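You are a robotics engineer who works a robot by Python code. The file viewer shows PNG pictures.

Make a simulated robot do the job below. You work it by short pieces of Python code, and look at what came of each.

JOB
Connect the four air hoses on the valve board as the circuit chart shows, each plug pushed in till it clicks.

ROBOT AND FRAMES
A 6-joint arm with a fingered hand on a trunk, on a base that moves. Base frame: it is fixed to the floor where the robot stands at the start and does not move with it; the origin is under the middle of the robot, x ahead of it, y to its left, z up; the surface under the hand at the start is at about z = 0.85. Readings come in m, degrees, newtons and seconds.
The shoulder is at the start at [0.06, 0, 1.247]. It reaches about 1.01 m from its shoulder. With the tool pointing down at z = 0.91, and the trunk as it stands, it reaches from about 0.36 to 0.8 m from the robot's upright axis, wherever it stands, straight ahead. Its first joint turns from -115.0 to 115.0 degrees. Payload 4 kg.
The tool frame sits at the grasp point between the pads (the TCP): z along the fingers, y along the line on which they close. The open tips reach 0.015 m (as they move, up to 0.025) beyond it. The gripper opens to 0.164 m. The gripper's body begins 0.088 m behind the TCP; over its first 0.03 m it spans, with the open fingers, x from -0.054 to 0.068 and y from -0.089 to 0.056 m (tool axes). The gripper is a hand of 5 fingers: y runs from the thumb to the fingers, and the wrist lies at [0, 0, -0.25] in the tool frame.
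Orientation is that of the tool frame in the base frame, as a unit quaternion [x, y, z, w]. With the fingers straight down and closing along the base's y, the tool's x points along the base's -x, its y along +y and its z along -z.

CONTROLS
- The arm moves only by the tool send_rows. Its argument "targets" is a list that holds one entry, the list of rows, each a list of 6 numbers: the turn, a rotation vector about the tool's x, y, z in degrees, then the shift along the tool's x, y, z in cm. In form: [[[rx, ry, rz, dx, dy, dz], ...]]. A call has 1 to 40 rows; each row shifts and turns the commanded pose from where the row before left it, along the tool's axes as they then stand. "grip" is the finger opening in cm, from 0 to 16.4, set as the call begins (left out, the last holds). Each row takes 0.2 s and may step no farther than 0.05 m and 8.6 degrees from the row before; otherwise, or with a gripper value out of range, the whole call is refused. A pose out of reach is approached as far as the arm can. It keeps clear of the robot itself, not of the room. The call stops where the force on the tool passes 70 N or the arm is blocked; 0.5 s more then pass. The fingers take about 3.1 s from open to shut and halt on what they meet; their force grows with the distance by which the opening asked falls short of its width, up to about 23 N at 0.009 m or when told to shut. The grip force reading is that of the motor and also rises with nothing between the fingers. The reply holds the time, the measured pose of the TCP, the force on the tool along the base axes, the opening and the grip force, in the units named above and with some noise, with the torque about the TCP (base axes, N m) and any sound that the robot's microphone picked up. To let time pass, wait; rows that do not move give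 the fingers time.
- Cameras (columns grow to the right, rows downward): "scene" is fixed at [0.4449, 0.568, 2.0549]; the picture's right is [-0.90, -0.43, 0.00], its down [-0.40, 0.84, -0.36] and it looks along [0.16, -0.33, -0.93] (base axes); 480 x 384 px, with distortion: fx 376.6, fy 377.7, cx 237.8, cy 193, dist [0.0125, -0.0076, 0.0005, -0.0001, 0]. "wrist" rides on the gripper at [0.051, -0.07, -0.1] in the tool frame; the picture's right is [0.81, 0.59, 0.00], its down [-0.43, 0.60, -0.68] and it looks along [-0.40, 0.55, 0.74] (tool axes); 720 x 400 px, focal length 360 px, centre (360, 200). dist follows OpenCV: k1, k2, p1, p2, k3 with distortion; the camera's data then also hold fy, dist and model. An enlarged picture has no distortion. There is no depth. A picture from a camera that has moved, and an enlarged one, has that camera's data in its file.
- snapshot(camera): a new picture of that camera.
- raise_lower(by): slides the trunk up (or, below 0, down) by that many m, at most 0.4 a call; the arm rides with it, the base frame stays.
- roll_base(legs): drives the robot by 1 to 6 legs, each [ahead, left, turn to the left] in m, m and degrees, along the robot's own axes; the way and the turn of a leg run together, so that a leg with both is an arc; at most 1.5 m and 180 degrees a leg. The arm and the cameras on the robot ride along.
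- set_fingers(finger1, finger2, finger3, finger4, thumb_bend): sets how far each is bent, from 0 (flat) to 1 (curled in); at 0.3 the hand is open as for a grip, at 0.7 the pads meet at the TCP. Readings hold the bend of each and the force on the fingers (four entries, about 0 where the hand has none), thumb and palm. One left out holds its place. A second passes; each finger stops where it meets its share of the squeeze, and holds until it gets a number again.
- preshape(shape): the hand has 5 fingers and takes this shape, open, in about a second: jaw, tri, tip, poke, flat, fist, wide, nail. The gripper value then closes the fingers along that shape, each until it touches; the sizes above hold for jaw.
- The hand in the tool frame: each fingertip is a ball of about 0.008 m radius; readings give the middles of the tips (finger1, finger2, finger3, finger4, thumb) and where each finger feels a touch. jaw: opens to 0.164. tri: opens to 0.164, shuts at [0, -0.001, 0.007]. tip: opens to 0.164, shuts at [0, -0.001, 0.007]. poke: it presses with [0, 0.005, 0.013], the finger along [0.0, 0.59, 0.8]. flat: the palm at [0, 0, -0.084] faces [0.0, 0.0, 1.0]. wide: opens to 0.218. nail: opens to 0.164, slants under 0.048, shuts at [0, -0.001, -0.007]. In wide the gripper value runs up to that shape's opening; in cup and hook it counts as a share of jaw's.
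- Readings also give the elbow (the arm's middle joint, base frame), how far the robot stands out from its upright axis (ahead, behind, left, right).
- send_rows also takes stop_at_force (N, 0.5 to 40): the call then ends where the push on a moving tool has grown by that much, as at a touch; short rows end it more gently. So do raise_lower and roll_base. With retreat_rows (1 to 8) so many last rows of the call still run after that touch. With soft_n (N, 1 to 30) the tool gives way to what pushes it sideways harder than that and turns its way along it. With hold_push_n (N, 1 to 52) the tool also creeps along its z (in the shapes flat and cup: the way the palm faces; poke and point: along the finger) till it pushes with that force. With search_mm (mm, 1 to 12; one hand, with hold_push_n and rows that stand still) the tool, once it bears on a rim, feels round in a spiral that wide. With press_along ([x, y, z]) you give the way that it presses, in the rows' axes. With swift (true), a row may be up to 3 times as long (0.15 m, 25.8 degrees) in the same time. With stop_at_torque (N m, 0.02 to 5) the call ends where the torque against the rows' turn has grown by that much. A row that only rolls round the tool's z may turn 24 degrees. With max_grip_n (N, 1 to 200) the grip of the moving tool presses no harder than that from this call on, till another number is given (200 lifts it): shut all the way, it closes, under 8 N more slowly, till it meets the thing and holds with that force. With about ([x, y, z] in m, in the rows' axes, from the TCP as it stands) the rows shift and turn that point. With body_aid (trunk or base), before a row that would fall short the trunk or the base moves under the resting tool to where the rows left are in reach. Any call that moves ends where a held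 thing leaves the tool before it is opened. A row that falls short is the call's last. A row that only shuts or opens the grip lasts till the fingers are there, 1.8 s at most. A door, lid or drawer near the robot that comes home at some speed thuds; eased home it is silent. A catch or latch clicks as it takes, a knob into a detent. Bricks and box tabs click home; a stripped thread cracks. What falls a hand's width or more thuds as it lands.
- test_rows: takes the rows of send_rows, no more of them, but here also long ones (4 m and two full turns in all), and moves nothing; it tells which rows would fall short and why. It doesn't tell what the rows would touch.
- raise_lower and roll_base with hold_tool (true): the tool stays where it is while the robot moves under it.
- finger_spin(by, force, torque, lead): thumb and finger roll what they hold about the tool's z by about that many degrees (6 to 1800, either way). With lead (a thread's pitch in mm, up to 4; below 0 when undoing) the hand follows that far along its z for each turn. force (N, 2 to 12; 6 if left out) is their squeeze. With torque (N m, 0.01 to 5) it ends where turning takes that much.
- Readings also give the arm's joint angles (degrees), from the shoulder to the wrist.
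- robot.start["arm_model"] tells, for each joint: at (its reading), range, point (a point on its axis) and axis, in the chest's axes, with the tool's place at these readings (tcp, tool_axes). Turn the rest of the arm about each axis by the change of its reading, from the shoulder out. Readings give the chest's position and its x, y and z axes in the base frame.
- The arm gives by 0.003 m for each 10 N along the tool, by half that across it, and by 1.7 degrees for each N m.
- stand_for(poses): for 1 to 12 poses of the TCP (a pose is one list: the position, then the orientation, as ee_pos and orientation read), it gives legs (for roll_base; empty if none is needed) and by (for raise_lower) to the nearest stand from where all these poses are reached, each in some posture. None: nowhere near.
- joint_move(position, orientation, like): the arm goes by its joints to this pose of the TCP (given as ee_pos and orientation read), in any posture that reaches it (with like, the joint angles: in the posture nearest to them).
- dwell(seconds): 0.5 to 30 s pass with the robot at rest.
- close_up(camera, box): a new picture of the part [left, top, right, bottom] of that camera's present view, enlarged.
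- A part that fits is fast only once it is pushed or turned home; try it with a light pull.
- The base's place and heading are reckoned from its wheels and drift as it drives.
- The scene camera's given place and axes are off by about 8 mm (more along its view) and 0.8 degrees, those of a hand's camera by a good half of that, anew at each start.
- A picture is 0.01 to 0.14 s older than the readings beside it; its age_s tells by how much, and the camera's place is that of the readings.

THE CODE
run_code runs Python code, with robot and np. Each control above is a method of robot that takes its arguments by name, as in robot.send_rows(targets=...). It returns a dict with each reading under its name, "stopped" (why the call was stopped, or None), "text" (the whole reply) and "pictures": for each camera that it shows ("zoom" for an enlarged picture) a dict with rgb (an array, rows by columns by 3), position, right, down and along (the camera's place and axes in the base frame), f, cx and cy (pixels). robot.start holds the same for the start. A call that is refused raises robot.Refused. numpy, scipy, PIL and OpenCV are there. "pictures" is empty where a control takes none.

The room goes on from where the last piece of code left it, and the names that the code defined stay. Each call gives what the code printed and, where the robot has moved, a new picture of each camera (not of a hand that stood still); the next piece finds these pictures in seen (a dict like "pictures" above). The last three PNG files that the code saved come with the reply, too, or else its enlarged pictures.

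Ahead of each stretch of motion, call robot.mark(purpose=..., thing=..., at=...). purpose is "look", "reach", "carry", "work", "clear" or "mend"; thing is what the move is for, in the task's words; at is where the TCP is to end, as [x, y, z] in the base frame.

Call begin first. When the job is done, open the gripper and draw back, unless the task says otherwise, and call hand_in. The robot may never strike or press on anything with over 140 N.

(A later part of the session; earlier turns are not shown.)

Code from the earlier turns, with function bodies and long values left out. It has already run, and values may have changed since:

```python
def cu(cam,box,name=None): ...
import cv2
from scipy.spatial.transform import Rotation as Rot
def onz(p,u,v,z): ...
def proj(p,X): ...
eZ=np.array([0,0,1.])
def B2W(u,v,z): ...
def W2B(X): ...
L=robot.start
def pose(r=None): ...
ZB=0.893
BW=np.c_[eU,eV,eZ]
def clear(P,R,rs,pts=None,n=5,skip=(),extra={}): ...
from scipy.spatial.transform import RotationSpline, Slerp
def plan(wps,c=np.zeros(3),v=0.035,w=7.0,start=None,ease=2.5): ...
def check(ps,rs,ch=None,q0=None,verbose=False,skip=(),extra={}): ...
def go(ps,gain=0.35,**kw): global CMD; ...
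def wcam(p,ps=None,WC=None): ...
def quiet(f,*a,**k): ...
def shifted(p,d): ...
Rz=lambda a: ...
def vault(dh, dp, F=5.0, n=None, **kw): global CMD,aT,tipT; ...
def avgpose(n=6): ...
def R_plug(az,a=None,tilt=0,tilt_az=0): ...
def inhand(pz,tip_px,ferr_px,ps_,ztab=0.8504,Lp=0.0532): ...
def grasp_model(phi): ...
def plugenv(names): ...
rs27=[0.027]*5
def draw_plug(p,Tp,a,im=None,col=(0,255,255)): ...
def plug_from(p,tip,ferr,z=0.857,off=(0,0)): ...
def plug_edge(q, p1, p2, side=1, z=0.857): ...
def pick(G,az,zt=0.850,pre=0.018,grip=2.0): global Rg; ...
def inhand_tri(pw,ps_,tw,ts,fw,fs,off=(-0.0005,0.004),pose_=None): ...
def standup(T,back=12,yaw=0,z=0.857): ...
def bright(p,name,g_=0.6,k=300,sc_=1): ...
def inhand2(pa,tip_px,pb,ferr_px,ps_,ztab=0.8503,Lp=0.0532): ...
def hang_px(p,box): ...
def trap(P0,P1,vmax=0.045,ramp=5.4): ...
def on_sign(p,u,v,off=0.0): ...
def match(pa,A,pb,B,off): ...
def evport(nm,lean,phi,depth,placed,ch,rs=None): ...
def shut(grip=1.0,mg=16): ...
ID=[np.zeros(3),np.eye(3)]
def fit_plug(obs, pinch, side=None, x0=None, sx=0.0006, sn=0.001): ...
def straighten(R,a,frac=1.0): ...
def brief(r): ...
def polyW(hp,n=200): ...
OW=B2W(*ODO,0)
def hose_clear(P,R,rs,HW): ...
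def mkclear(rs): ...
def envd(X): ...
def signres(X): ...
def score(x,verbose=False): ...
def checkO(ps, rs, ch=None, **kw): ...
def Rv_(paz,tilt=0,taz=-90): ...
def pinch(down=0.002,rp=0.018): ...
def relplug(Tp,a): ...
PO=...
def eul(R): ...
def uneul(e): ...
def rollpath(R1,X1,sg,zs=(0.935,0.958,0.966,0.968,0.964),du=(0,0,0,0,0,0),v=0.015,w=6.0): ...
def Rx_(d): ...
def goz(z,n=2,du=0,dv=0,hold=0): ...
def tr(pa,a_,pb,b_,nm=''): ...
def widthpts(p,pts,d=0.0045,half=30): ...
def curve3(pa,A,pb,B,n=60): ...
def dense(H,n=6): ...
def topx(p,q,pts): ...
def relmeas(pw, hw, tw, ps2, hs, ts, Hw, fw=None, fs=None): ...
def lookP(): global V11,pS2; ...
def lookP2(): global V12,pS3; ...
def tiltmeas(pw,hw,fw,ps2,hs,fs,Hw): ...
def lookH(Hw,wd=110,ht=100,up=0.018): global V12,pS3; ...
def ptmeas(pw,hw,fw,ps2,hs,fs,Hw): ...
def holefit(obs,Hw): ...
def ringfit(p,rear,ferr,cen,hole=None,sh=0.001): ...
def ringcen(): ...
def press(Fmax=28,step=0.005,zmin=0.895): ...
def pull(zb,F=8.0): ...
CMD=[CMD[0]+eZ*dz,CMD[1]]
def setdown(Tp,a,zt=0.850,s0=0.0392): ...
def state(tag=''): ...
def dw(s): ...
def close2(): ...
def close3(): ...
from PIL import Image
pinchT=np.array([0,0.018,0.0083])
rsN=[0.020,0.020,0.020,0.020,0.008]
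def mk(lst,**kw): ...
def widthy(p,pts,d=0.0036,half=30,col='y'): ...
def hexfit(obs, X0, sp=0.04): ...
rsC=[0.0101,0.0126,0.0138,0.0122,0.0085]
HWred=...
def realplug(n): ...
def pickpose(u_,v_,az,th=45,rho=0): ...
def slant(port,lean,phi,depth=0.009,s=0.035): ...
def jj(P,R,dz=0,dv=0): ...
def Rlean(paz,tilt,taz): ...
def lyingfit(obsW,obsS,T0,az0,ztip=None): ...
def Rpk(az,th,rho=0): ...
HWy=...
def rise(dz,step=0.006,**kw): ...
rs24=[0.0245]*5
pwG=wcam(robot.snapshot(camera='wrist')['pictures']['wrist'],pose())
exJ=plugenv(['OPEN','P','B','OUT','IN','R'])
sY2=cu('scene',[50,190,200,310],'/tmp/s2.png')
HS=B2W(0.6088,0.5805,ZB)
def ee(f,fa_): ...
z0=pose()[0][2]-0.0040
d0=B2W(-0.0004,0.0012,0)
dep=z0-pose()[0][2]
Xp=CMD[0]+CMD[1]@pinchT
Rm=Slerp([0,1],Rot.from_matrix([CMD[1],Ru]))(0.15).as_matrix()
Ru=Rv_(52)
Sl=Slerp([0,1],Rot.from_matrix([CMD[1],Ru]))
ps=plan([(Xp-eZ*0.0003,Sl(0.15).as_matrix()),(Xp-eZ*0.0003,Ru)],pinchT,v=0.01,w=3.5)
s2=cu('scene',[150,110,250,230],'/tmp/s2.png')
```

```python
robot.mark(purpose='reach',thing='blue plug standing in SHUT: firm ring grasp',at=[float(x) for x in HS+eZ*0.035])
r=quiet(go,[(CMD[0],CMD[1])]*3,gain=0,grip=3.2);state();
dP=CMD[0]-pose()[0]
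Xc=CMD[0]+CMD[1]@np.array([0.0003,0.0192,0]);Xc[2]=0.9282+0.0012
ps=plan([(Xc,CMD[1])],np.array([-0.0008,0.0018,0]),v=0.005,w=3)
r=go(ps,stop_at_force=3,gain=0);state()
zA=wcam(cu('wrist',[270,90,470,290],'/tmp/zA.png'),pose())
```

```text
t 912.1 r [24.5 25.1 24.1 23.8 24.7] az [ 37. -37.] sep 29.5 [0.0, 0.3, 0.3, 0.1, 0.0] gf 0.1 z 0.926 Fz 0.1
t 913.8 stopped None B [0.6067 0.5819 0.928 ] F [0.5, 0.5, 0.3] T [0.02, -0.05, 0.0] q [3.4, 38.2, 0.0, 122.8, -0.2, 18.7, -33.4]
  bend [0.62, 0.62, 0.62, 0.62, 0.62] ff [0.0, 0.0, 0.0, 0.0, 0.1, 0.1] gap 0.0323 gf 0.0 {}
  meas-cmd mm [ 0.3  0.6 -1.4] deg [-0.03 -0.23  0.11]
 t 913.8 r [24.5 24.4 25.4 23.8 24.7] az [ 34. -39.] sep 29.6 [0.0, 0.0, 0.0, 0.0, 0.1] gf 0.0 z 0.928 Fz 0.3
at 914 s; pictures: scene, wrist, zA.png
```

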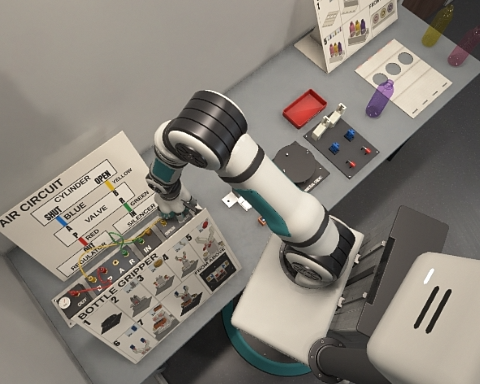

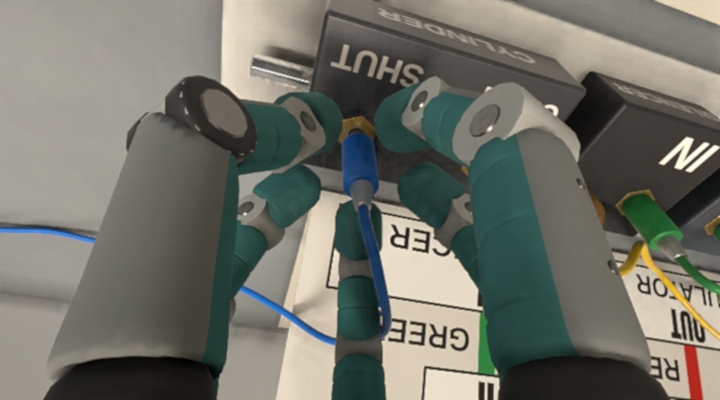

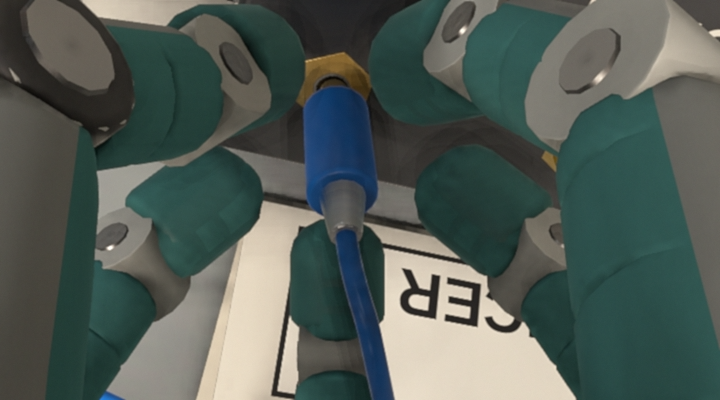

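```python
r=go([(CMD[0]+eZ*0.0027*min(1,(i+1)/2),CMD[1]) for i in range(7)],gain=0,grip=0,max_grip_n=200);state();print(np.array(L['ft_force'])@BW)
pR=cu('wrist',[305,110,415,230],'/tmp/zA.png')
sY2o=dict(sY2);sY2o['position']=np.array(sY2['position'])+B2W(-0.0035,0.0065,0)
SGr=np.array([(465,393),(453,378),(460,350),(463,320),(450,295),(415,277),(380,273),(376,283),(400,318),(440,340),(490,343),(535,330),(558,313),(565,312)])/2
g1=curve3(pwG,np.array([(722,160),(740,210),(755,280),(775,345),(795,375)])/2,sY2o,SGr[:7])
g2=curve3(pwG,np.array([(912,355),(935,325)])/2,sY2o,SGr[3:9])
g3=curve3(pwG,np.array([(915,170),(865,147),(830,155),(805,175)])/2,sY2o,SGr[6:])
```

```text
t 915.3 stopped None B [0.608  0.5838 0.9305] F [-0.5, -0.2, -0.2] T [-0.01, -0.01, -0.02] q [3.3, 37.9, 0.0, 122.7, -0.2, 19.1, -33.2]
  bend [0.68, 0.68, 0.68, 0.68, 0.68] ff [16.7, 15.7, 17.3, 16.7, 16.6, 0.0] gap 0.0063 gf 15.7 {'touch': [[0.0062, -0.0021, 0.0069], [0.0043, 0.0053, 0.0067], [-0.0057, 0.0058, 0.0067], [-0.0061, -0.0023, 0.0071], [0.0002, -0.0071, 0.0067]]}
  meas-cmd mm [ 1.7  2.6 -1.6] deg [-0.03 -0.23  0.11]
 t 915.3 r [10.9 11.  12.7 12.6 11.3] az [ 42. -36.] sep 15.0 [16.7, 15.7, 17.3, 16.7, 16.6] gf 15.7 z 0.9305 Fz -0.2
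[-0.3846 -0.3769 -0.2   ]
[361.  80.] [232. 196.] [0.6069 0.7936 0.933 ] 0.0
[370. 105.] [228. 184.] [0.6102 0.7887 0.9537] 0.0
[377.5 140. ] [230. 172.] [0.6111 0.7789 0.9715] 0.0
[387.5 172.5] [231. 160.] [0.6132 0.7704 0.9875] 0.0
[397.5 187.5] [228. 153.] [0.6168 0.7684 0.9971] 0.0
[456.  177.5] [197. 137.] [0.6413 0.7797 1.0114] 0.0
[467.5 162.5] [191. 137.] [0.6466 0.7834 1.0085] 0.0
[457.5  85. ] [195. 151.] [0.6525 0.7925 0.9635] 0.1
[432.5  73.5] [207. 163.] [0.6437 0.7919 0.944 ] 0.0
[415.   77.5] [218. 169.] [0.6352 0.7881 0.9352] 0.0
[402.5  87.5] [237. 171.] [0.6275 0.7768 0.9199] 0.0
at 915 s; pictures: scene, wrist, zA.png
```

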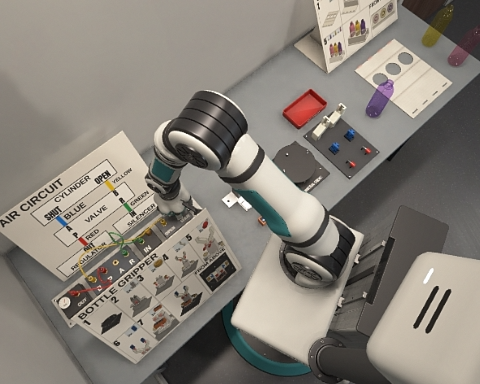

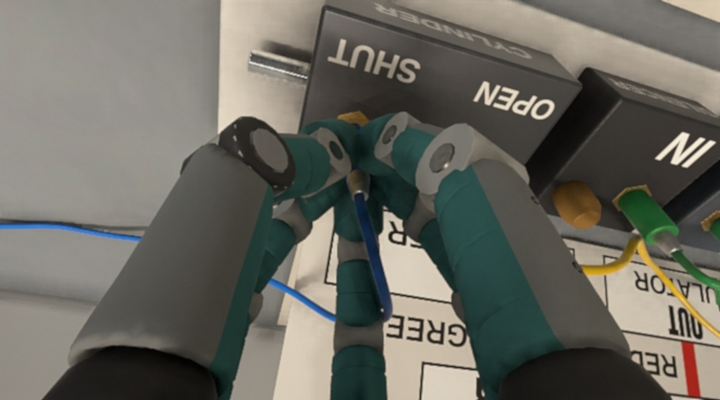

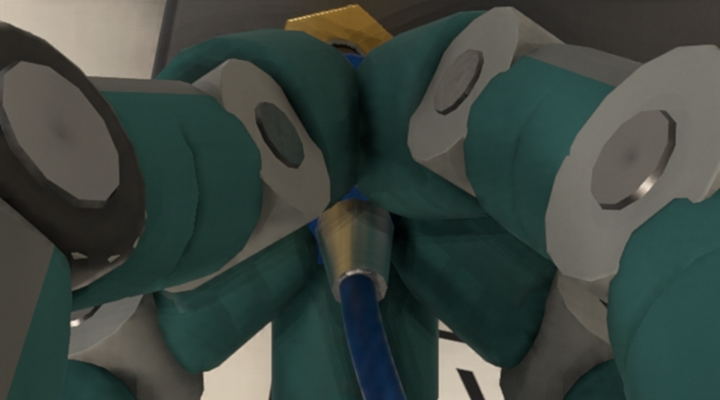

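```python
import inspect
s=robot.snapshot(camera='scene')['pictures']['scene'];w=robot.snapshot(camera='wrist')['pictures']['wrist']
Image.fromarray(w['rgb']).resize((1440,800),Image.LANCZOS).save('w.png')
z1=cu('scene',[90,130,290,290],'z1.png')
z2=cu('wrist',[305,110,415,230],'z2.png')
```

```text
at 915 s; pictures: w.png, z1.png, z2.png
```

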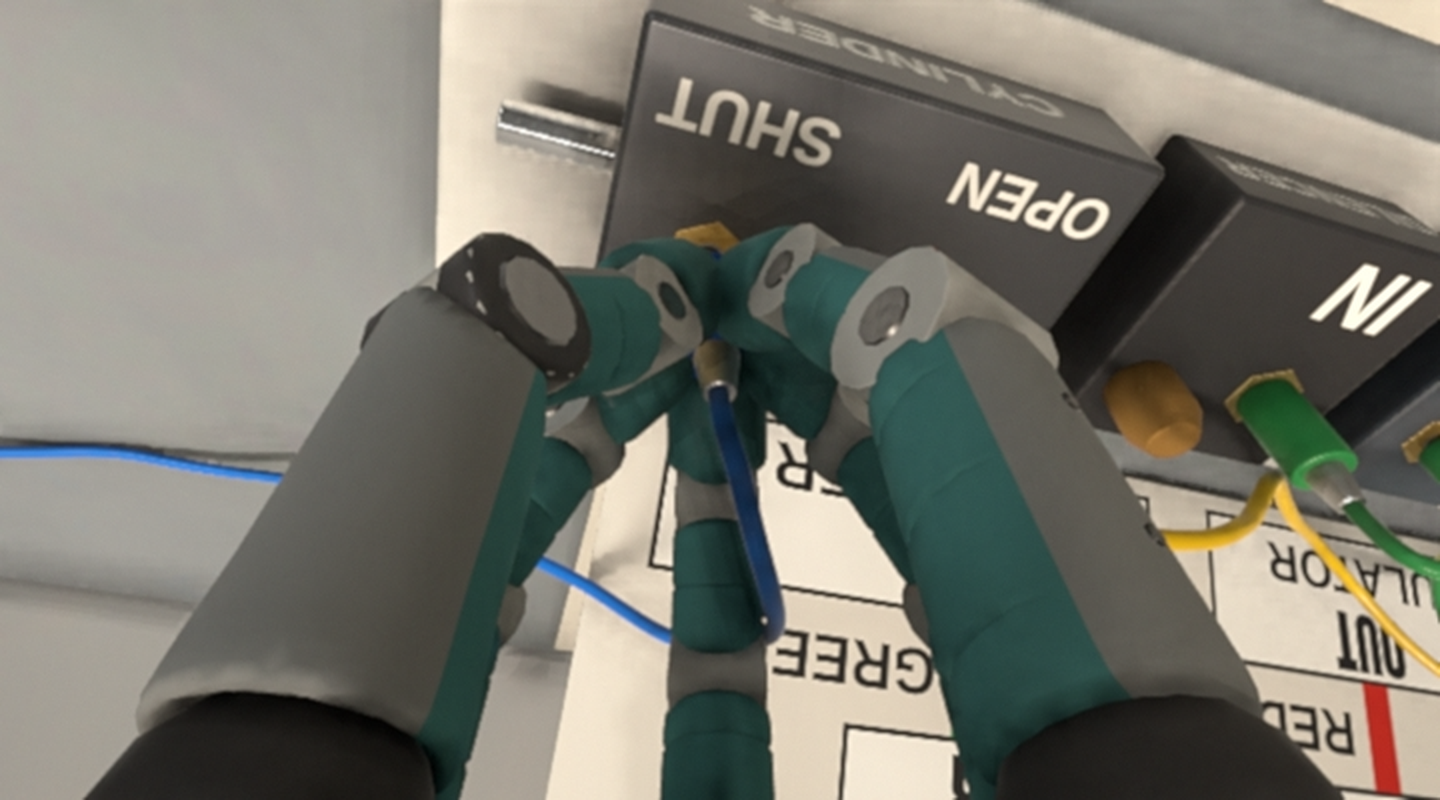

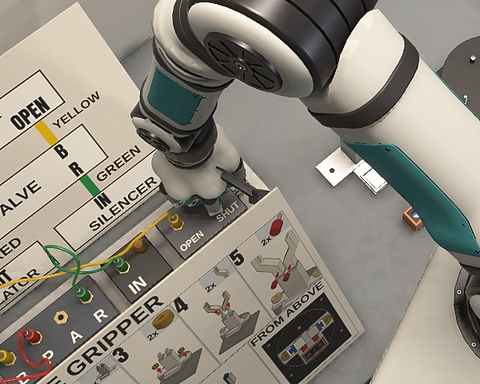

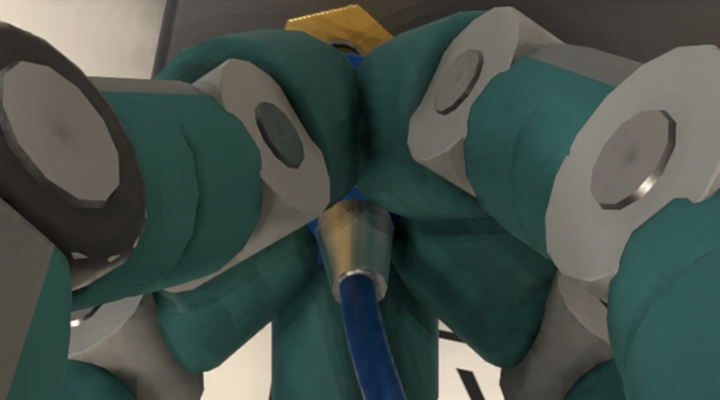

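```python
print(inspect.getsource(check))
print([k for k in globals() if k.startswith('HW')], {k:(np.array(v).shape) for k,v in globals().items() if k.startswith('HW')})
print(rsC,rsN,rs24,rs27,PO,OW@BW)
print(HS.keys() if isinstance(HS,dict) else type(HS))
Image.fromarray(s['rgb']).resize((1440,1152),Image.LANCZOS).save('s.png')
```

```text
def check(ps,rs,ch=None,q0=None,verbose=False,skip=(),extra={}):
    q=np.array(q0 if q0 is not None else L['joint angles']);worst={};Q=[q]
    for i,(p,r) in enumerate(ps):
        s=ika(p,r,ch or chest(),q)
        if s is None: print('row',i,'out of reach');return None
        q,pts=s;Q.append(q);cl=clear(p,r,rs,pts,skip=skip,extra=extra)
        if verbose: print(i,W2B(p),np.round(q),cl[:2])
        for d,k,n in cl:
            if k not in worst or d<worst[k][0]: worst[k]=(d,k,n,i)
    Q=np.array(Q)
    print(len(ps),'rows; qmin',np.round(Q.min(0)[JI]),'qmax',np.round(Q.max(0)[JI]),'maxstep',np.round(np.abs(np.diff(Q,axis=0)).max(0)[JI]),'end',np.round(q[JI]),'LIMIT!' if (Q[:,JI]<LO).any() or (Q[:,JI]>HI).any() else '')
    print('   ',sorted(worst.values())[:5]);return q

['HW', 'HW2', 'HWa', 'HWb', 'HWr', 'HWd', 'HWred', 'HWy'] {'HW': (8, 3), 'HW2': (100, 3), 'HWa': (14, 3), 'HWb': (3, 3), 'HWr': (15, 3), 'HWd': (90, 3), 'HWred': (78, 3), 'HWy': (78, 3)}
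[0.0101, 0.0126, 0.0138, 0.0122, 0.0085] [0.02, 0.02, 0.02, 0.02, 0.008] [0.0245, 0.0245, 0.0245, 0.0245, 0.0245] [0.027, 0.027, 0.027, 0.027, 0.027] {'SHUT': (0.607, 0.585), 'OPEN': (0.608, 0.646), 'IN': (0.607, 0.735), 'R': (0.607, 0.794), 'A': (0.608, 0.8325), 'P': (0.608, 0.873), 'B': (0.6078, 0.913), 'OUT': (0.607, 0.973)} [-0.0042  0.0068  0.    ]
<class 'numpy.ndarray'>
at 915 s; pictures: s.png
```

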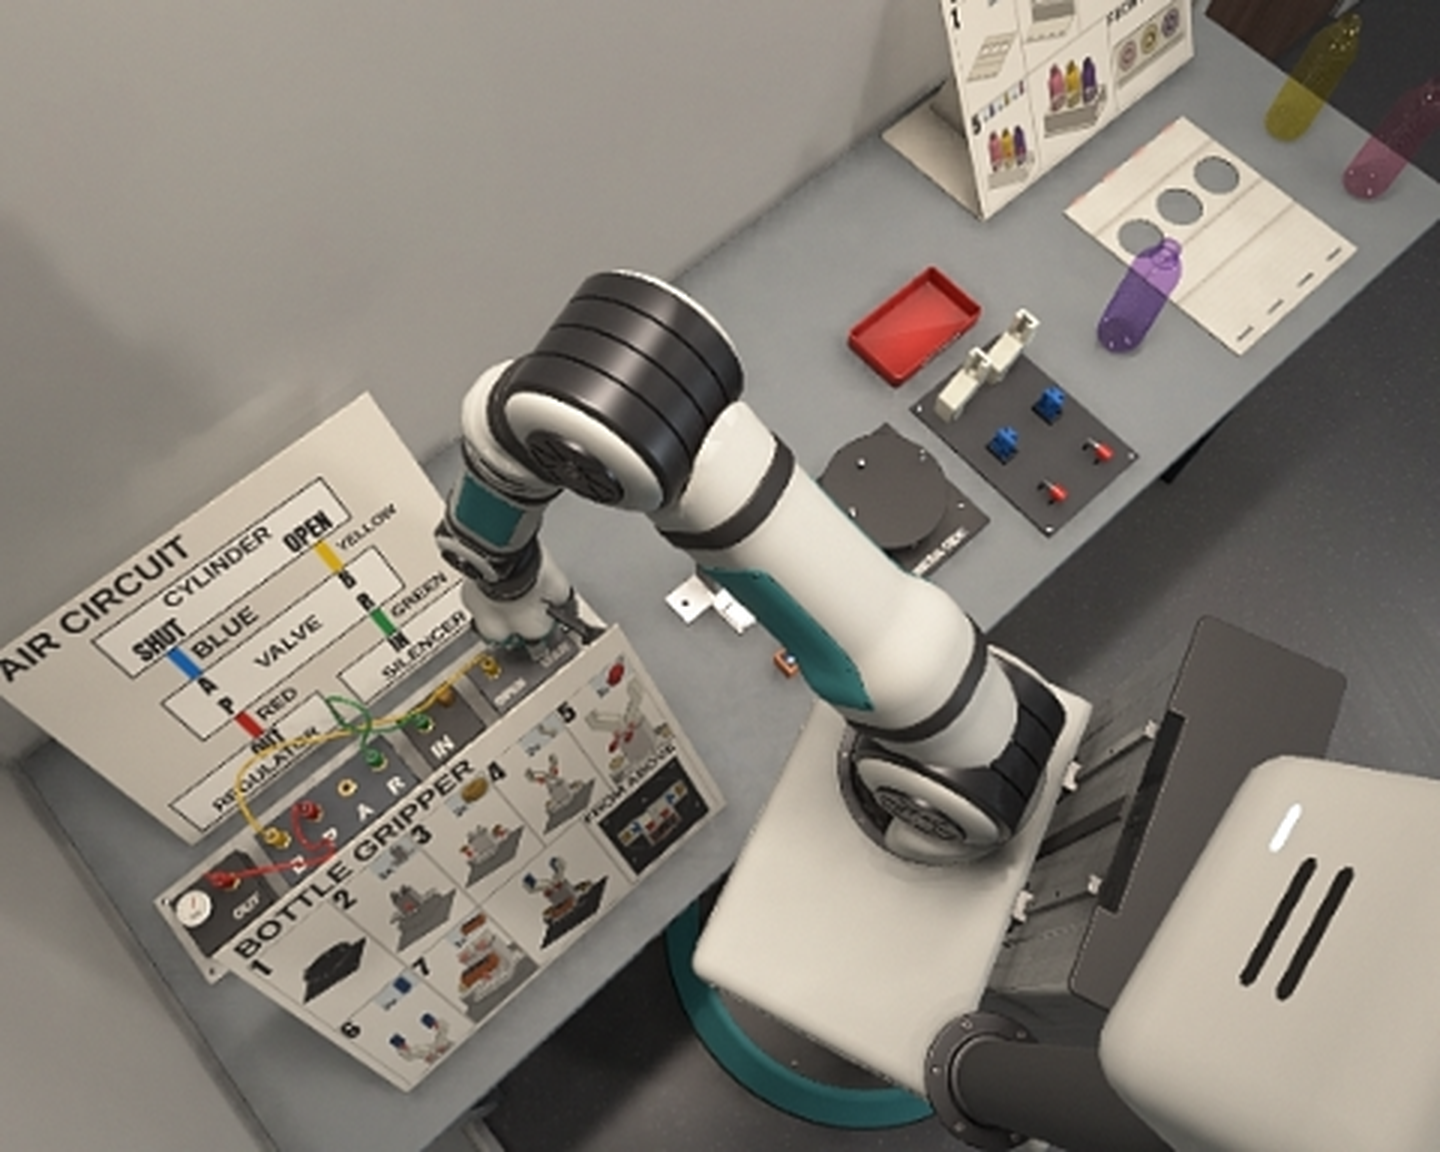

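```python
HWg=dense(np.array([B2W(*x) for x in [(0.611,0.787,0.928),(0.61,0.789,0.954),(0.613,0.77,0.988),(0.644,0.78,1.01),(0.652,0.792,0.963),(0.635,0.788,0.935),(0.615,0.745,0.955),(0.611,0.728,0.93)]]))
print(W2B(HWy[0]),W2B(HWy[-1]),W2B(HWred[0]),W2B(HWred[-1]))
im=z1['rgb'].copy()
zz=cu('scene',[50,205,190,317])
im=cv2.resize(zz['rgb'],None,fx=3,fy=3,interpolation=cv2.INTER_CUBIC)
for H,col in [(HWg,(0,255,255)),(HWy,(255,0,255)),(HWred,(255,255,255))]:
    for X in H[::2]:
        p_=proj(zz,X);cv2.circle(im,(int(p_[0]*3+1),int(p_[1]*3+1)),2,col,-1)
Image.fromarray(im).save('s.png')
print(np.round(eul(CMD[1]),1),W2B(CMD[0]))
def lst2(l): return [(B2W(u_,v_,z_),Rv_(a_)) for u_,v_,z_,a_ in l]
cenR=ringcen()
wp=lst2([(0.608,0.584,0.950,52),(0.616,0.582,0.964,15),(0.612,0.585,0.966,-25),(0.580,0.615,0.962,-62),(0.572,0.68,0.96,-72),(0.570,0.78,0.96,-72),(0.578,0.825,0.958,-72),(0.595,0.8325,0.955,-72)])
ps=plan(wp,v=0.02,w=7)
checkO(ps,rsC,extra=exJ)
for i,(p_,r_) in enumerate(ps):
    print(i,W2B(p_),[hose_clear(p_-OW,r_,rsC,H) for H in (HWg,HWy,HWred)],clear(p_-OW,r_,rsC,n=2,extra=exJ))
```

```text
[0.608 0.646 0.93 ] [0.6076 0.914  0.935 ] [0.608 0.873 0.928] [0.607 0.973 0.928]
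solution.py:74: UserWarning: Gimbal lock detected. Setting third angle to zero since it is not possible to uniquely determine all angles.
[-38. 180.   0.] [0.6063 0.5812 0.9321]
ring centre [-0.3  0.4  7. ]
31 rows; qmin [-24.  32.  99.  -0.  19. -33.] qmax [  4.  46. 126.   0.  35. 118.] maxstep [3. 2. 4. 0. 2. 8.] end [-23.  46.  99.  -0.  35. 117.] 
    [(17, 'plugOPEN', 'f2tip', 19), (19, 'plugR', 'f2tip', 27), (21, 'plugIN', 'f2tip', 24), (22, 'rib1', 'cam', 4), (25, 'plugP', 'f5tip', 30)]
0 [0.6068 0.5822 0.9383] [(np.float64(100.2), 'f2prox'), (np.float64(24.7), 'f2prox'), (np.float64(234.5), 'f2prox')] [(26, 'plugOPEN', 'f2mid'), (30, 'blocks', 'f1tip')]
1 [0.6082 0.5841 0.9507] [(np.float64(104.2), 'f2prox'), (np.float64(31.5), 'f2mid'), (np.float64(233.9), 'f2prox')] [(31, 'bsign', 'cam'), (33, 'plugOPEN', 'f2mid')]
2 [0.6101 0.5843 0.9554] [(np.float64(107.5), 'f2prox'), (np.float64(36.4), 'f2mid'), (np.float64(236.6), 'f2prox')] [(29, 'bsign', 'cam'), (37, 'plugOPEN', 'f2tip')]
3 [0.6121 0.5839 0.9589] [(np.float64(111.8), 'f2prox'), (np.float64(41.4), 'f2mid'), (np.float64(240.6), 'f2prox')] [(28, 'bsign', 'cam'), (33, 'rib1', 'cam')]
4 [0.6139 0.5831 0.9613] [(np.float64(116.8), 'f2prox'), (np.float64(46.6), 'f2mid'), (np.float64(245.6), 'f2prox')] [(22, 'rib1', 'cam'), (29, 'bsign', 'cam')]
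5 [0.6153 0.5824 0.9629] [(np.float64(121.9), 'f2prox'), (np.float64(48.7), 'f1mid'), (np.float64(246.1), 'f1prox')] [(23, 'rib1', 'cam'), (31, 'bsign', 'cam')]
6 [0.616  0.582  0.9639] [(np.float64(122.3), 'f1prox'), (np.float64(47.2), 'f1mid'), (np.float64(243.7), 'f1prox')] [(27, 'rib1', 'cam'), (34, 'bsign', 'cam')]
7 [0.6159 0.5821 0.9645] [(np.float64(119.5), 'f1prox'), (np.float64(45.8), 'f1mid'), (np.float64(241.4), 'f1prox')] [(32, 'rib1', 'cam'), (37, 'bsign', 'cam')]
8 [0.6156 0.5823 0.965 ] [(np.float64(117.3), 'f1prox'), (np.float64(44.7), 'f1mid'), (np.float64(239.7), 'f1prox')] [(38, 'rib1', 'cam'), (42, 'bsign', 'cam')]
9 [0.615  0.5828 0.9654] [(np.float64(115.5), 'f1prox'), (np.float64(44.0), 'f1mid'), (np.float64(237.9), 'cam')] [(44, 'rib1', 'cam'), (46, 'plugOPEN', 'f1tip')]
10 [0.6142 0.5834 0.9657] [(np.float64(114.3), 'f1prox'), (np.float64(43.6), 'f1mid'), (np.float64(229.4), 'cam')] [(45, 'plugOPEN', 'f1tip'), (52, 'rib1', 'cam')]
11 [0.6132 0.5841 0.9659] [(np.float64(113.7), 'f1prox'), (np.float64(43.5), 'f1mid'), (np.float64(221.8), 'cam')] [(45, 'plugOPEN', 'f1tip'), (57, 'blocks', 'f1tip')]
12 [0.612 0.585 0.966] [(np.float64(113.6), 'f1prox'), (np.float64(43.7), 'f1mid'), (np.float64(215.5), 'cam')] [(45, 'plugOPEN', 'f1tip'), (57, 'blocks', 'f1tip')]
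13 [0.6088 0.5869 0.9657] [(np.float64(113.0), 'f1prox'), (np.float64(42.9), 'f1mid'), (np.float64(209.5), 'cam')] [(43, 'plugOPEN', 'f1tip'), (57, 'blocks', 'f1tip')]
14 [0.6028 0.5905 0.965 ] [(np.float64(111.0), 'f1prox'), (np.float64(40.1), 'f1mid'), (np.float64(203.1), 'cam')] [(40, 'plugOPEN', 'f1tip'), (56, 'blocks', 'f1tip')]
15 [0.5954 0.5958 0.9641] [(np.float64(107.8), 'f1prox'), (np.float64(35.6), 'f1mid'), (np.float64(196.2), 'cam')] [(36, 'plugOPEN', 'f1tip'), (55, 'blocks', 'f1tip')]
16 [0.5878 0.6029 0.9631] [(np.float64(101.3), 'cam'), (np.float64(30.2), 'f1mid'), (np.float64(189.2), 'cam')] [(31, 'plugOPEN', 'f1tip'), (40, 'rib1', 'f4prox')]
17 [0.5816 0.6117 0.9622] [(np.float64(93.6), 'cam'), (np.float64(24.4), 'f1mid'), (np.float64(182.1), 'cam')] [(27, 'plugOPEN', 'f1tip'), (31, 'rib1', 'f4prox')]
18 [0.5768 0.6279 0.9613] [(np.float64(82.0), 'cam'), (np.float64(14.0), 'f1tip'), (np.float64(169.3), 'cam')] [(20, 'plugOPEN', 'f1tip'), (25, 'rib1', 'f4prox')]
19 [0.5745 0.6476 0.9606] [(np.float64(69.7), 'cam'), (np.float64(7.3), 'f1tip'), (np.float64(153.6), 'cam')] [(17, 'plugOPEN', 'f2tip'), (22, 'rib1', 'f4prox')]
20 [0.573  0.6673 0.9601] [(np.float64(56.1), 'f1mid'), (np.float64(5.3), 'f1tip'), (np.float64(138.8), 'cam')] [(20, 'plugOPEN', 'f2tip'), (22, 'rib1', 'f4prox')]
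21 [0.5714 0.687  0.96  ] [(np.float64(41.1), 'f1mid'), (np.float64(4.1), 'f1tip'), (np.float64(124.7), 'cam')] [(31, 'plugOPEN', 'f2tip'), (36, 'rib1', 'palm')]
22 [0.5701 0.7068 0.96  ] [(np.float64(27.0), 'f1mid'), (np.float64(3.5), 'f2tip'), (np.float64(109.4), 'cam')] [(27, 'plugIN', 'f1tip'), (36, 'rib1', 'palm')]
23 [0.5692 0.7266 0.96  ] [(np.float64(11.6), 'f1prox'), (np.float64(8.3), 'f2tip'), (np.float64(93.6), 'f5prox')] [(22, 'plugIN', 'f1tip'), (40, 'bsign', 'neck')]
24 [0.5688 0.7464 0.96  ] [(np.float64(-3.8), 'f1prox'), (np.float64(17.1), 'f2tip'), (np.float64(74.8), 'f5prox')] [(21, 'plugIN', 'f2tip'), (39, 'plugR', 'f1tip')]
25 [0.5692 0.7662 0.96  ] [(np.float64(0.8), 'f1mid'), (np.float64(27.0), 'f2tip'), (np.float64(56.5), 'f5prox')] [(27, 'plugIN', 'f2tip'), (27, 'plugR', 'f1tip')]
26 [0.5703 0.7859 0.96  ] [(np.float64(4.9), 'f2mid'), (np.float64(37.5), 'f2tip'), (np.float64(39.2), 'f5prox')] [(21, 'plugR', 'f1tip'), (39, 'plugIN', 'f2tip')]
27 [0.5706 0.8057 0.9595] [(np.float64(-6.8), 'f2mid'), (np.float64(49.4), 'f2tip'), (np.float64(22.2), 'f5prox')] [(19, 'plugR', 'f2tip'), (38, 'rib2', 'palm')]
28 [0.5765 0.8241 0.9582] [(np.float64(2.2), 'f2prox'), (np.float64(57.0), 'f2tip'), (np.float64(5.4), 'f5prox')] [(22, 'plugR', 'f2tip'), (37, 'plugP', 'f1tip')]
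29 [0.5893 0.8301 0.9561] [(np.float64(4.2), 'f2prox'), (np.float64(51.1), 'f1prox'), (np.float64(2.4), 'f5prox')] [(21, 'plugR', 'f2tip'), (29, 'plugP', 'f1tip')]
30 [0.595  0.8325 0.955 ] [(np.float64(1.6), 'f2prox'), (np.float64(47.2), 'f1prox'), (np.float64(4.3), 'f5prox')] [(20, 'plugR', 'f3tip'), (25, 'plugP', 'f5tip')]
at 915 s; pictures: s.png
```

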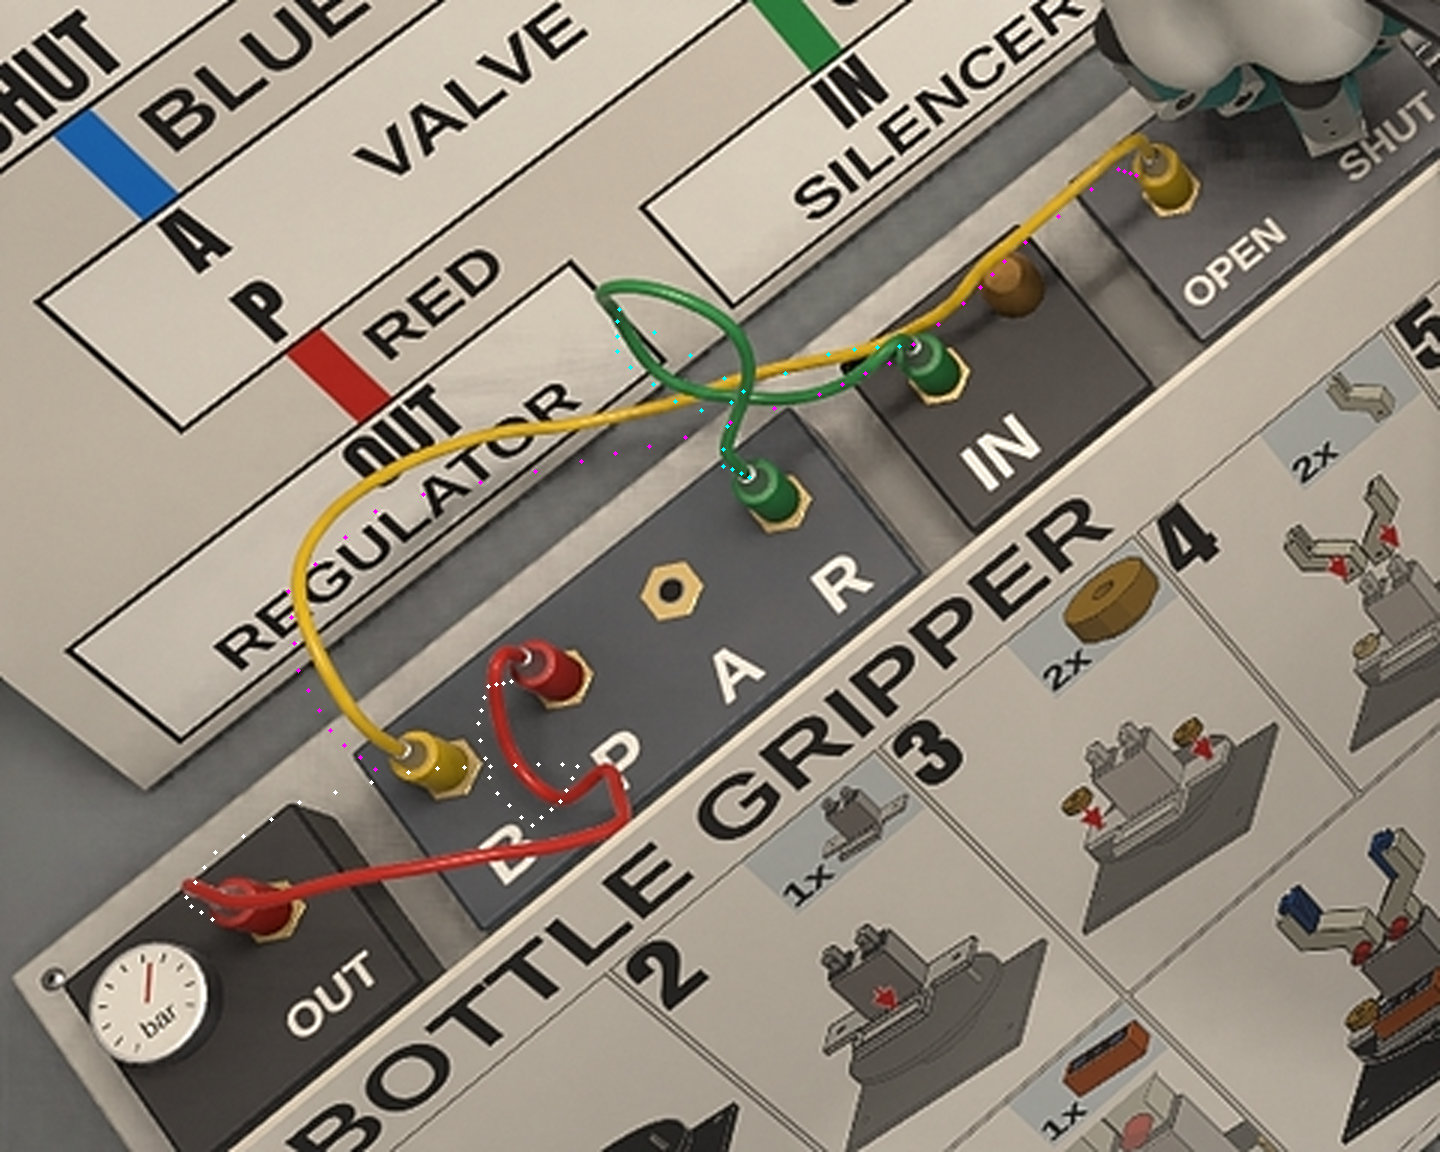

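```python
robot.mark(purpose='carry',thing='blue hose plug to valve port A',at=B2W(0.608,0.8325,0.948).tolist())
r=go([(CMD[0]+eZ*0.0055*(i+1),CMD[1]) for i in range(3)],gain=0,stop_at_force=9);brief(r);state()
if not r['stopped']:
    wp=lst2([(0.610,0.582,0.958,40),(0.617,0.581,0.964,12),(0.612,0.585,0.966,-25),(0.580,0.612,0.962,-62),(0.570,0.66,0.96,-72),(0.564,0.70,0.96,-72)])
    ps=plan(wp,v=0.018,w=7)
    checkO(ps,rsC,extra=exJ)
    r=go(ps);state()
    z2=cu('wrist',[305,110,415,230],'z2.png')
    z1=cu('scene',[90,110,290,270],'z1.png')
```

```text
t 916.5 stopped None B [0.6075 0.5827 0.9482] F [-0.8, -0.4, -0.2] T [0.01, -0.01, 0.03] q [3.5, 35.3, 0.0, 123.5, -0.1, 21.0, -33.4]
  bend [0.68, 0.68, 0.68, 0.68, 0.68] ff [17.1, 15.7, 16.4, 17.0, 15.7, 0.0] gap 0.0055 gf 16.0 {'touch': [[0.0058, -0.0026, 0.0072], [0.0042, 0.0056, 0.0068], [-0.004, 0.0062, 0.0072], [-0.0062, -0.0018, 0.0069], [-0.0003, -0.0079, 0.0067]]}
  meas-cmd mm [ 1.2  1.4 -0.4] deg [-0.03 -0.23  0.11]
  t 916.5 z 0.9482 cmd 0.9486 F [-0.8, -0.4, -0.2] heard None None
 t 916.5 r [10.9 11.3 12.2 12.6 11.3] az [ 35. -38.] sep 14.0 [17.1, 15.7, 16.4, 17.0, 15.7] gf 16.0 z 0.9482 Fz -0.2
24 rows; qmin [-13.  32. 121.  -0.  21. -33.] qmax [  4.  35. 126.   0.  24. 107.] maxstep [2. 1. 1. 0. 1. 8.] end [-13.  35. 121.   0.  24. 107.] 
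    [(19, 'plugOPEN', 'f2tip', 19), (20, 'rib1', 'f4prox', 19), (27, 'bsign', 'cam', 2), (34, 'plugIN', 'f1tip', 23), (42, 'blocks', 'f1tip', 0)]
t 922.4 stopped None B [0.5639 0.6994 0.9577] F [-0.2, -0.5, -0.1] T [-0.01, 0.0, 0.0] q [-13.2, 34.9, 0.0, 121.2, -0.3, 23.8, 107.4]
  bend [0.68, 0.68, 0.68, 0.68, 0.68] ff [17.1, 15.8, 16.4, 16.8, 15.8, 0.0] gap 0.0055 gf 16.0 {'touch': [[0.005, -0.0019, 0.0079], [0.004, 0.0054, 0.0071], [-0.0037, 0.0065, 0.007], [-0.0068, -0.002, 0.0064], [0.0007, -0.0065, 0.0071]]}
  meas-cmd mm [-0.1 -0.6 -2.3] deg [-0.32 -0.12  0.15]
 t 922.4 r [10.9 11.3 12.2 12.6 11.3] az [ 35. -38.] sep 14.0 [17.1, 15.8, 16.4, 16.8, 15.8] gf 16.0 z 0.9577 Fz -0.1
at 922 s; pictures: scene, wrist, z2.png, z1.png
```

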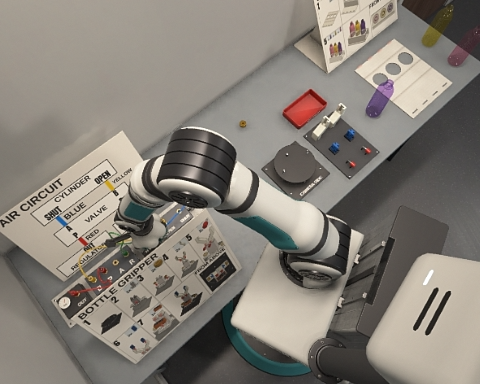

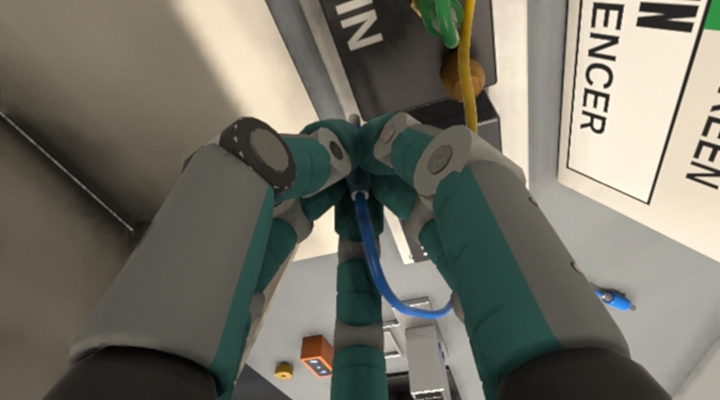

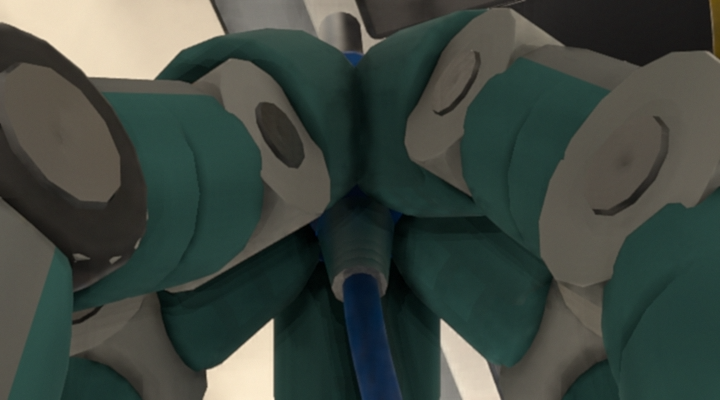

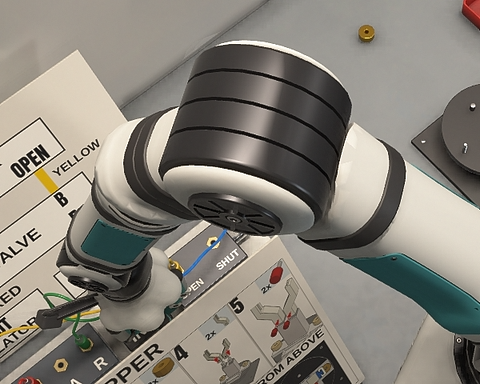

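```python
pT=cu('wrist',[335,105,380,130],'a.png');pF=cu('wrist',[335,180,380,205],'b.png');p2=cu('wrist',[570,270,660,320],'c.png')
wq=seen['wrist']
for px in [(600,293),(633,307)]: print(W2B(onz(wq,*px,0.857)))
```

```text
[0.7252 0.4071 0.857 ]
[0.7618 0.3671 0.857 ]
at 922 s; pictures: a.png, b.png, c.png
```

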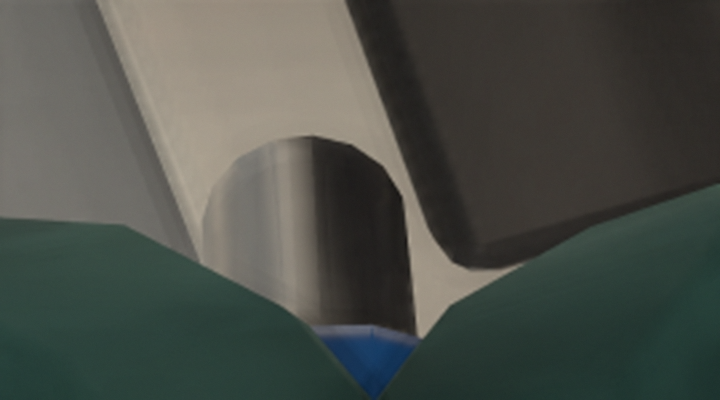

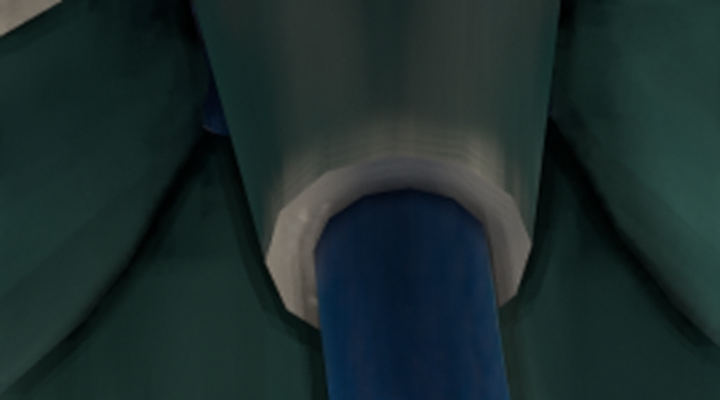

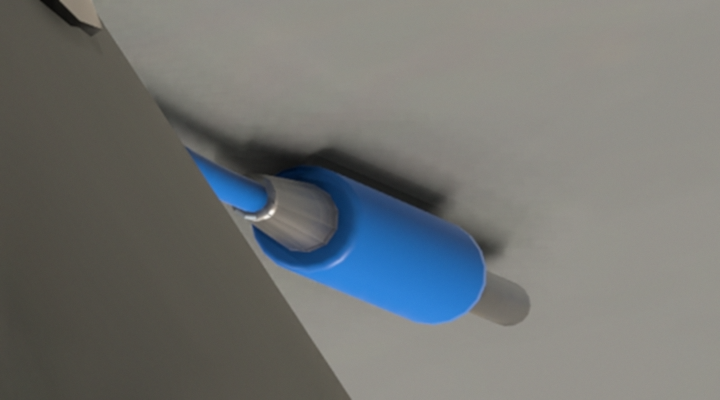

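```python
cenR=ringcen()
tipR,aR=fit_plug([(pT,0.0,np.array([303,218.])),(pF,0.0532,np.array([399,255.]))],np.array([0,0.0005,0.007]),x0=np.r_[0,0,0.045,0,0],sx=0.0007,sn=0.0007)
im=draw_plug(wcam(z2,ID),tipR,aR);Image.fromarray(im).save('a.png')
def Rins(paz): return straighten(Rv_(paz),aR)
RA=Rins(-72);print(np.round(eul(RA),1))
HA=B2W(0.608,0.8325,ZB)
def tipat(u_,v_,z_,R_): return (B2W(u_,v_,z_)-R_@tipR,R_)
wp=[(B2W(0.561,0.76,0.96),Rv_(-72)),(B2W(0.565,0.808,0.959),RA),(B2W(0.582,0.829,0.956),RA),tipat(0.607,0.8325,ZB+0.0125,RA)]
ps=plan(wp,v=0.016,w=7)
checkO(ps,rsC,extra=exJ)
for i,(p_,r_) in enumerate(ps):
    print(i,W2B(p_),[hose_clear(p_-OW,r_,rsC,H) for H in (HWg,HWy,HWred)],clear(p_-OW,r_,rsC,n=2,extra=exJ))
```

```text
ring centre [-0.8  0.4  6.7]
tip [-2.6 -1.8 47.4] a [-0.0371 -0.039   0.9986] phi 2.2 res [ 0.1 -0.   0.4 -0.  -1.6 -1. ] s 40.6
[-28.4 176.9 133.6]
13 rows; qmin [-25.  35.  98.  -6.  24. 107.] qmax [-13.  47. 121.   0.  35. 124.] maxstep [2. 2. 3. 2. 1. 3.] end [-23.  47.  98.  -5.  35. 122.] 
    [(16, 'plugR', 'f3tip', 12), (21, 'plugP', 'f5tip', 11), (27, 'plugIN', 'f2tip', 3), (28, 'bsign', 'neck', 6), (30, 'rib2', 'palm', 8)]
0 [0.5634 0.7045 0.9593] [(np.float64(30.9), 'f1mid'), (np.float64(9.1), 'f2mid'), (np.float64(108.8), 'cam')] [(31, 'rib1', 'palm'), (32, 'plugIN', 'f1tip')]
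1 [0.5624 0.715  0.9596] [(np.float64(23.9), 'f1prox'), (np.float64(9.6), 'f2mid'), (np.float64(101.2), 'cam')] [(29, 'plugIN', 'f1tip'), (33, 'bsign', 'neck')]
2 [0.5615 0.7297 0.9598] [(np.float64(11.2), 'f1prox'), (np.float64(14.4), 'f2mid'), (np.float64(91.1), 'f5prox')] [(28, 'plugIN', 'f1tip'), (32, 'bsign', 'neck')]
3 [0.561  0.7444 0.96  ] [(np.float64(2.1), 'f1prox'), (np.float64(20.5), 'f2mid'), (np.float64(77.3), 'f5prox')] [(27, 'plugIN', 'f2tip'), (32, 'bsign', 'neck')]
4 [0.561  0.7592 0.96  ] [(np.float64(3.8), 'f1mid'), (np.float64(28.0), 'f2mid'), (np.float64(63.8), 'f5prox')] [(29, 'plugIN', 'f2tip'), (32, 'bsign', 'neck')]
5 [0.5609 0.7739 0.9599] [(np.float64(11.3), 'f1mid'), (np.float64(35.6), 'f2tip'), (np.float64(50.4), 'f5prox')] [(30, 'bsign', 'neck'), (30, 'plugR', 'f1tip')]
6 [0.5612 0.7886 0.9596] [(np.float64(7.6), 'f2mid'), (np.float64(43.6), 'f2tip'), (np.float64(37.6), 'f5prox')] [(28, 'bsign', 'neck'), (28, 'plugR', 'f1tip')]
7 [0.5633 0.8031 0.9592] [(np.float64(0.8), 'f2prox'), (np.float64(51.6), 'f2tip'), (np.float64(24.9), 'f5prox')] [(24, 'plugR', 'f2tip'), (28, 'bsign', 'wrist')]
8 [0.5694 0.8165 0.9582] [(np.float64(0.9), 'f2prox'), (np.float64(56.5), 'f2tip'), (np.float64(11.9), 'f5prox')] [(22, 'plugR', 'f2tip'), (30, 'rib2', 'palm')]
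9 [0.579  0.8274 0.9564] [(np.float64(6.2), 'f2prox'), (np.float64(56.4), 'f1prox'), (np.float64(-0.2), 'f5prox')] [(22, 'plugR', 'f2tip'), (33, 'plugP', 'f1tip')]
10 [0.5927 0.8324 0.9547] [(np.float64(5.4), 'f2prox'), (np.float64(47.8), 'f1prox'), (np.float64(0.4), 'f5prox')] [(21, 'plugR', 'f3tip'), (25, 'plugP', 'f5tip')]
11 [0.6031 0.8332 0.9535] [(np.float64(1.1), 'f2prox'), (np.float64(43.7), 'f1prox'), (np.float64(8.1), 'f5prox')] [(17, 'plugR', 'f3tip'), (21, 'plugP', 'f5tip')]
12 [0.6078 0.8328 0.953 ] [(np.float64(0.6), 'f2prox'), (np.float64(41.9), 'f5prox'), (np.float64(12.3), 'f5prox')] [(16, 'plugR', 'f3tip'), (21, 'plugP', 'f5tip')]
at 922 s; pictures: a.png
```

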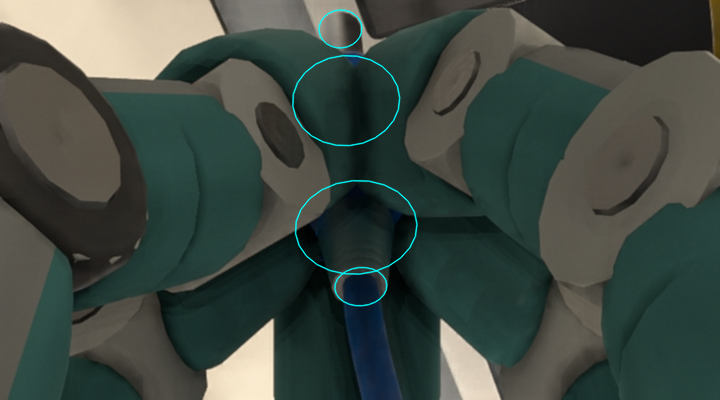

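```python
RA=straighten(Rv_(-72),aR,0.6)
wp=[(B2W(0.561,0.76,0.961),Rv_(-72)),(B2W(0.565,0.808,0.960),RA),(B2W(0.582,0.829,0.957),RA),tipat(0.607,0.8325,ZB+0.012,RA)]
ps=plan(wp,v=0.016,w=7);ps+=[ps[-1]]
r=go(ps);state()
pT=cu('wrist',[325,85,397,125],'a.png')
z1=cu('scene',[60,170,260,330],'z1.png')
```

```text
t 925.4 stopped None B [0.6075 0.833  0.9512] F [0.2, -1.2, 0.2] T [0.01, 0.02, 0.0] q [-22.6, 46.5, 0.0, 98.2, -3.0, 34.6, 119.1]
  bend [0.68, 0.68, 0.68, 0.68, 0.68] ff [16.9, 15.8, 16.4, 16.7, 15.8, 0.0] gap 0.0055 gf 16.0 {'touch': [[0.0068, -0.0021, 0.0064], [0.0041, 0.0054, 0.0068], [-0.0041, 0.0064, 0.0074], [-0.0069, -0.0012, 0.0069], [0.0004, -0.0064, 0.0076]]}
  meas-cmd mm [-1.2  0.7 -1.3] deg [ 0.03 -0.03  0.03]
 t 925.4 r [10.9 11.3 12.2 12.6 11.3] az [ 35. -38.] sep 14.0 [16.9, 15.8, 16.4, 16.7, 15.8] gf 16.0 z 0.9512 Fz 0.2
at 925 s; pictures: scene, wrist, a.png, z1.png
```

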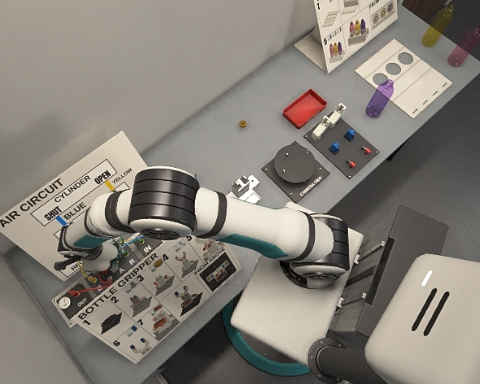

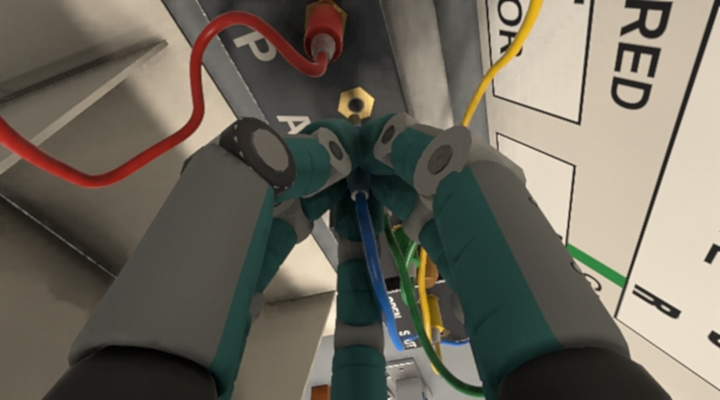

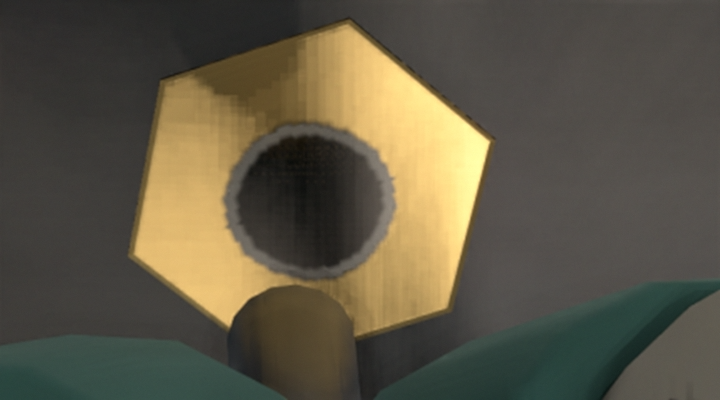

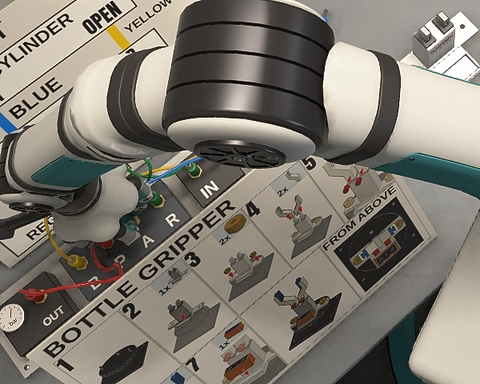

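```python
Pm,Rm=pose();q=wcam(pT,(Pm,Rm))
hole=onz(q,310,201,ZB);tip=Pm+Rm@tipR
print('tip px',proj(q,tip),'hole',W2B(hole),'tip',W2B(tip),'d',np.round((hole-tip)@BW*1000,1))
for dz in (-0.002,0.002): print(dz,np.round((onz(q,310,201,ZB+dz)-tip)@BW*1000,1))
cor=np.array([(349,18),(494,140),(451,311),(129,256),(161,80)],float)
X=np.array([onz(q,*c_,ZB) for c_ in cor]);print(np.round(np.linalg.norm(X-hole,axis=1)*1000,2))
```

```text
tip px [290.0694 336.197 ] hole [0.6073 0.834  0.893 ] tip [0.6059 0.8332 0.9037] d [  1.5   0.7 -10.7]
-0.002 [  1.2  -0.3 -12.7]
0.002 [ 1.8  1.8 -8.7]
[9.55 9.37 9.28 9.32 9.48]
at 925 s; pictures: none, as the robot has not moved
```

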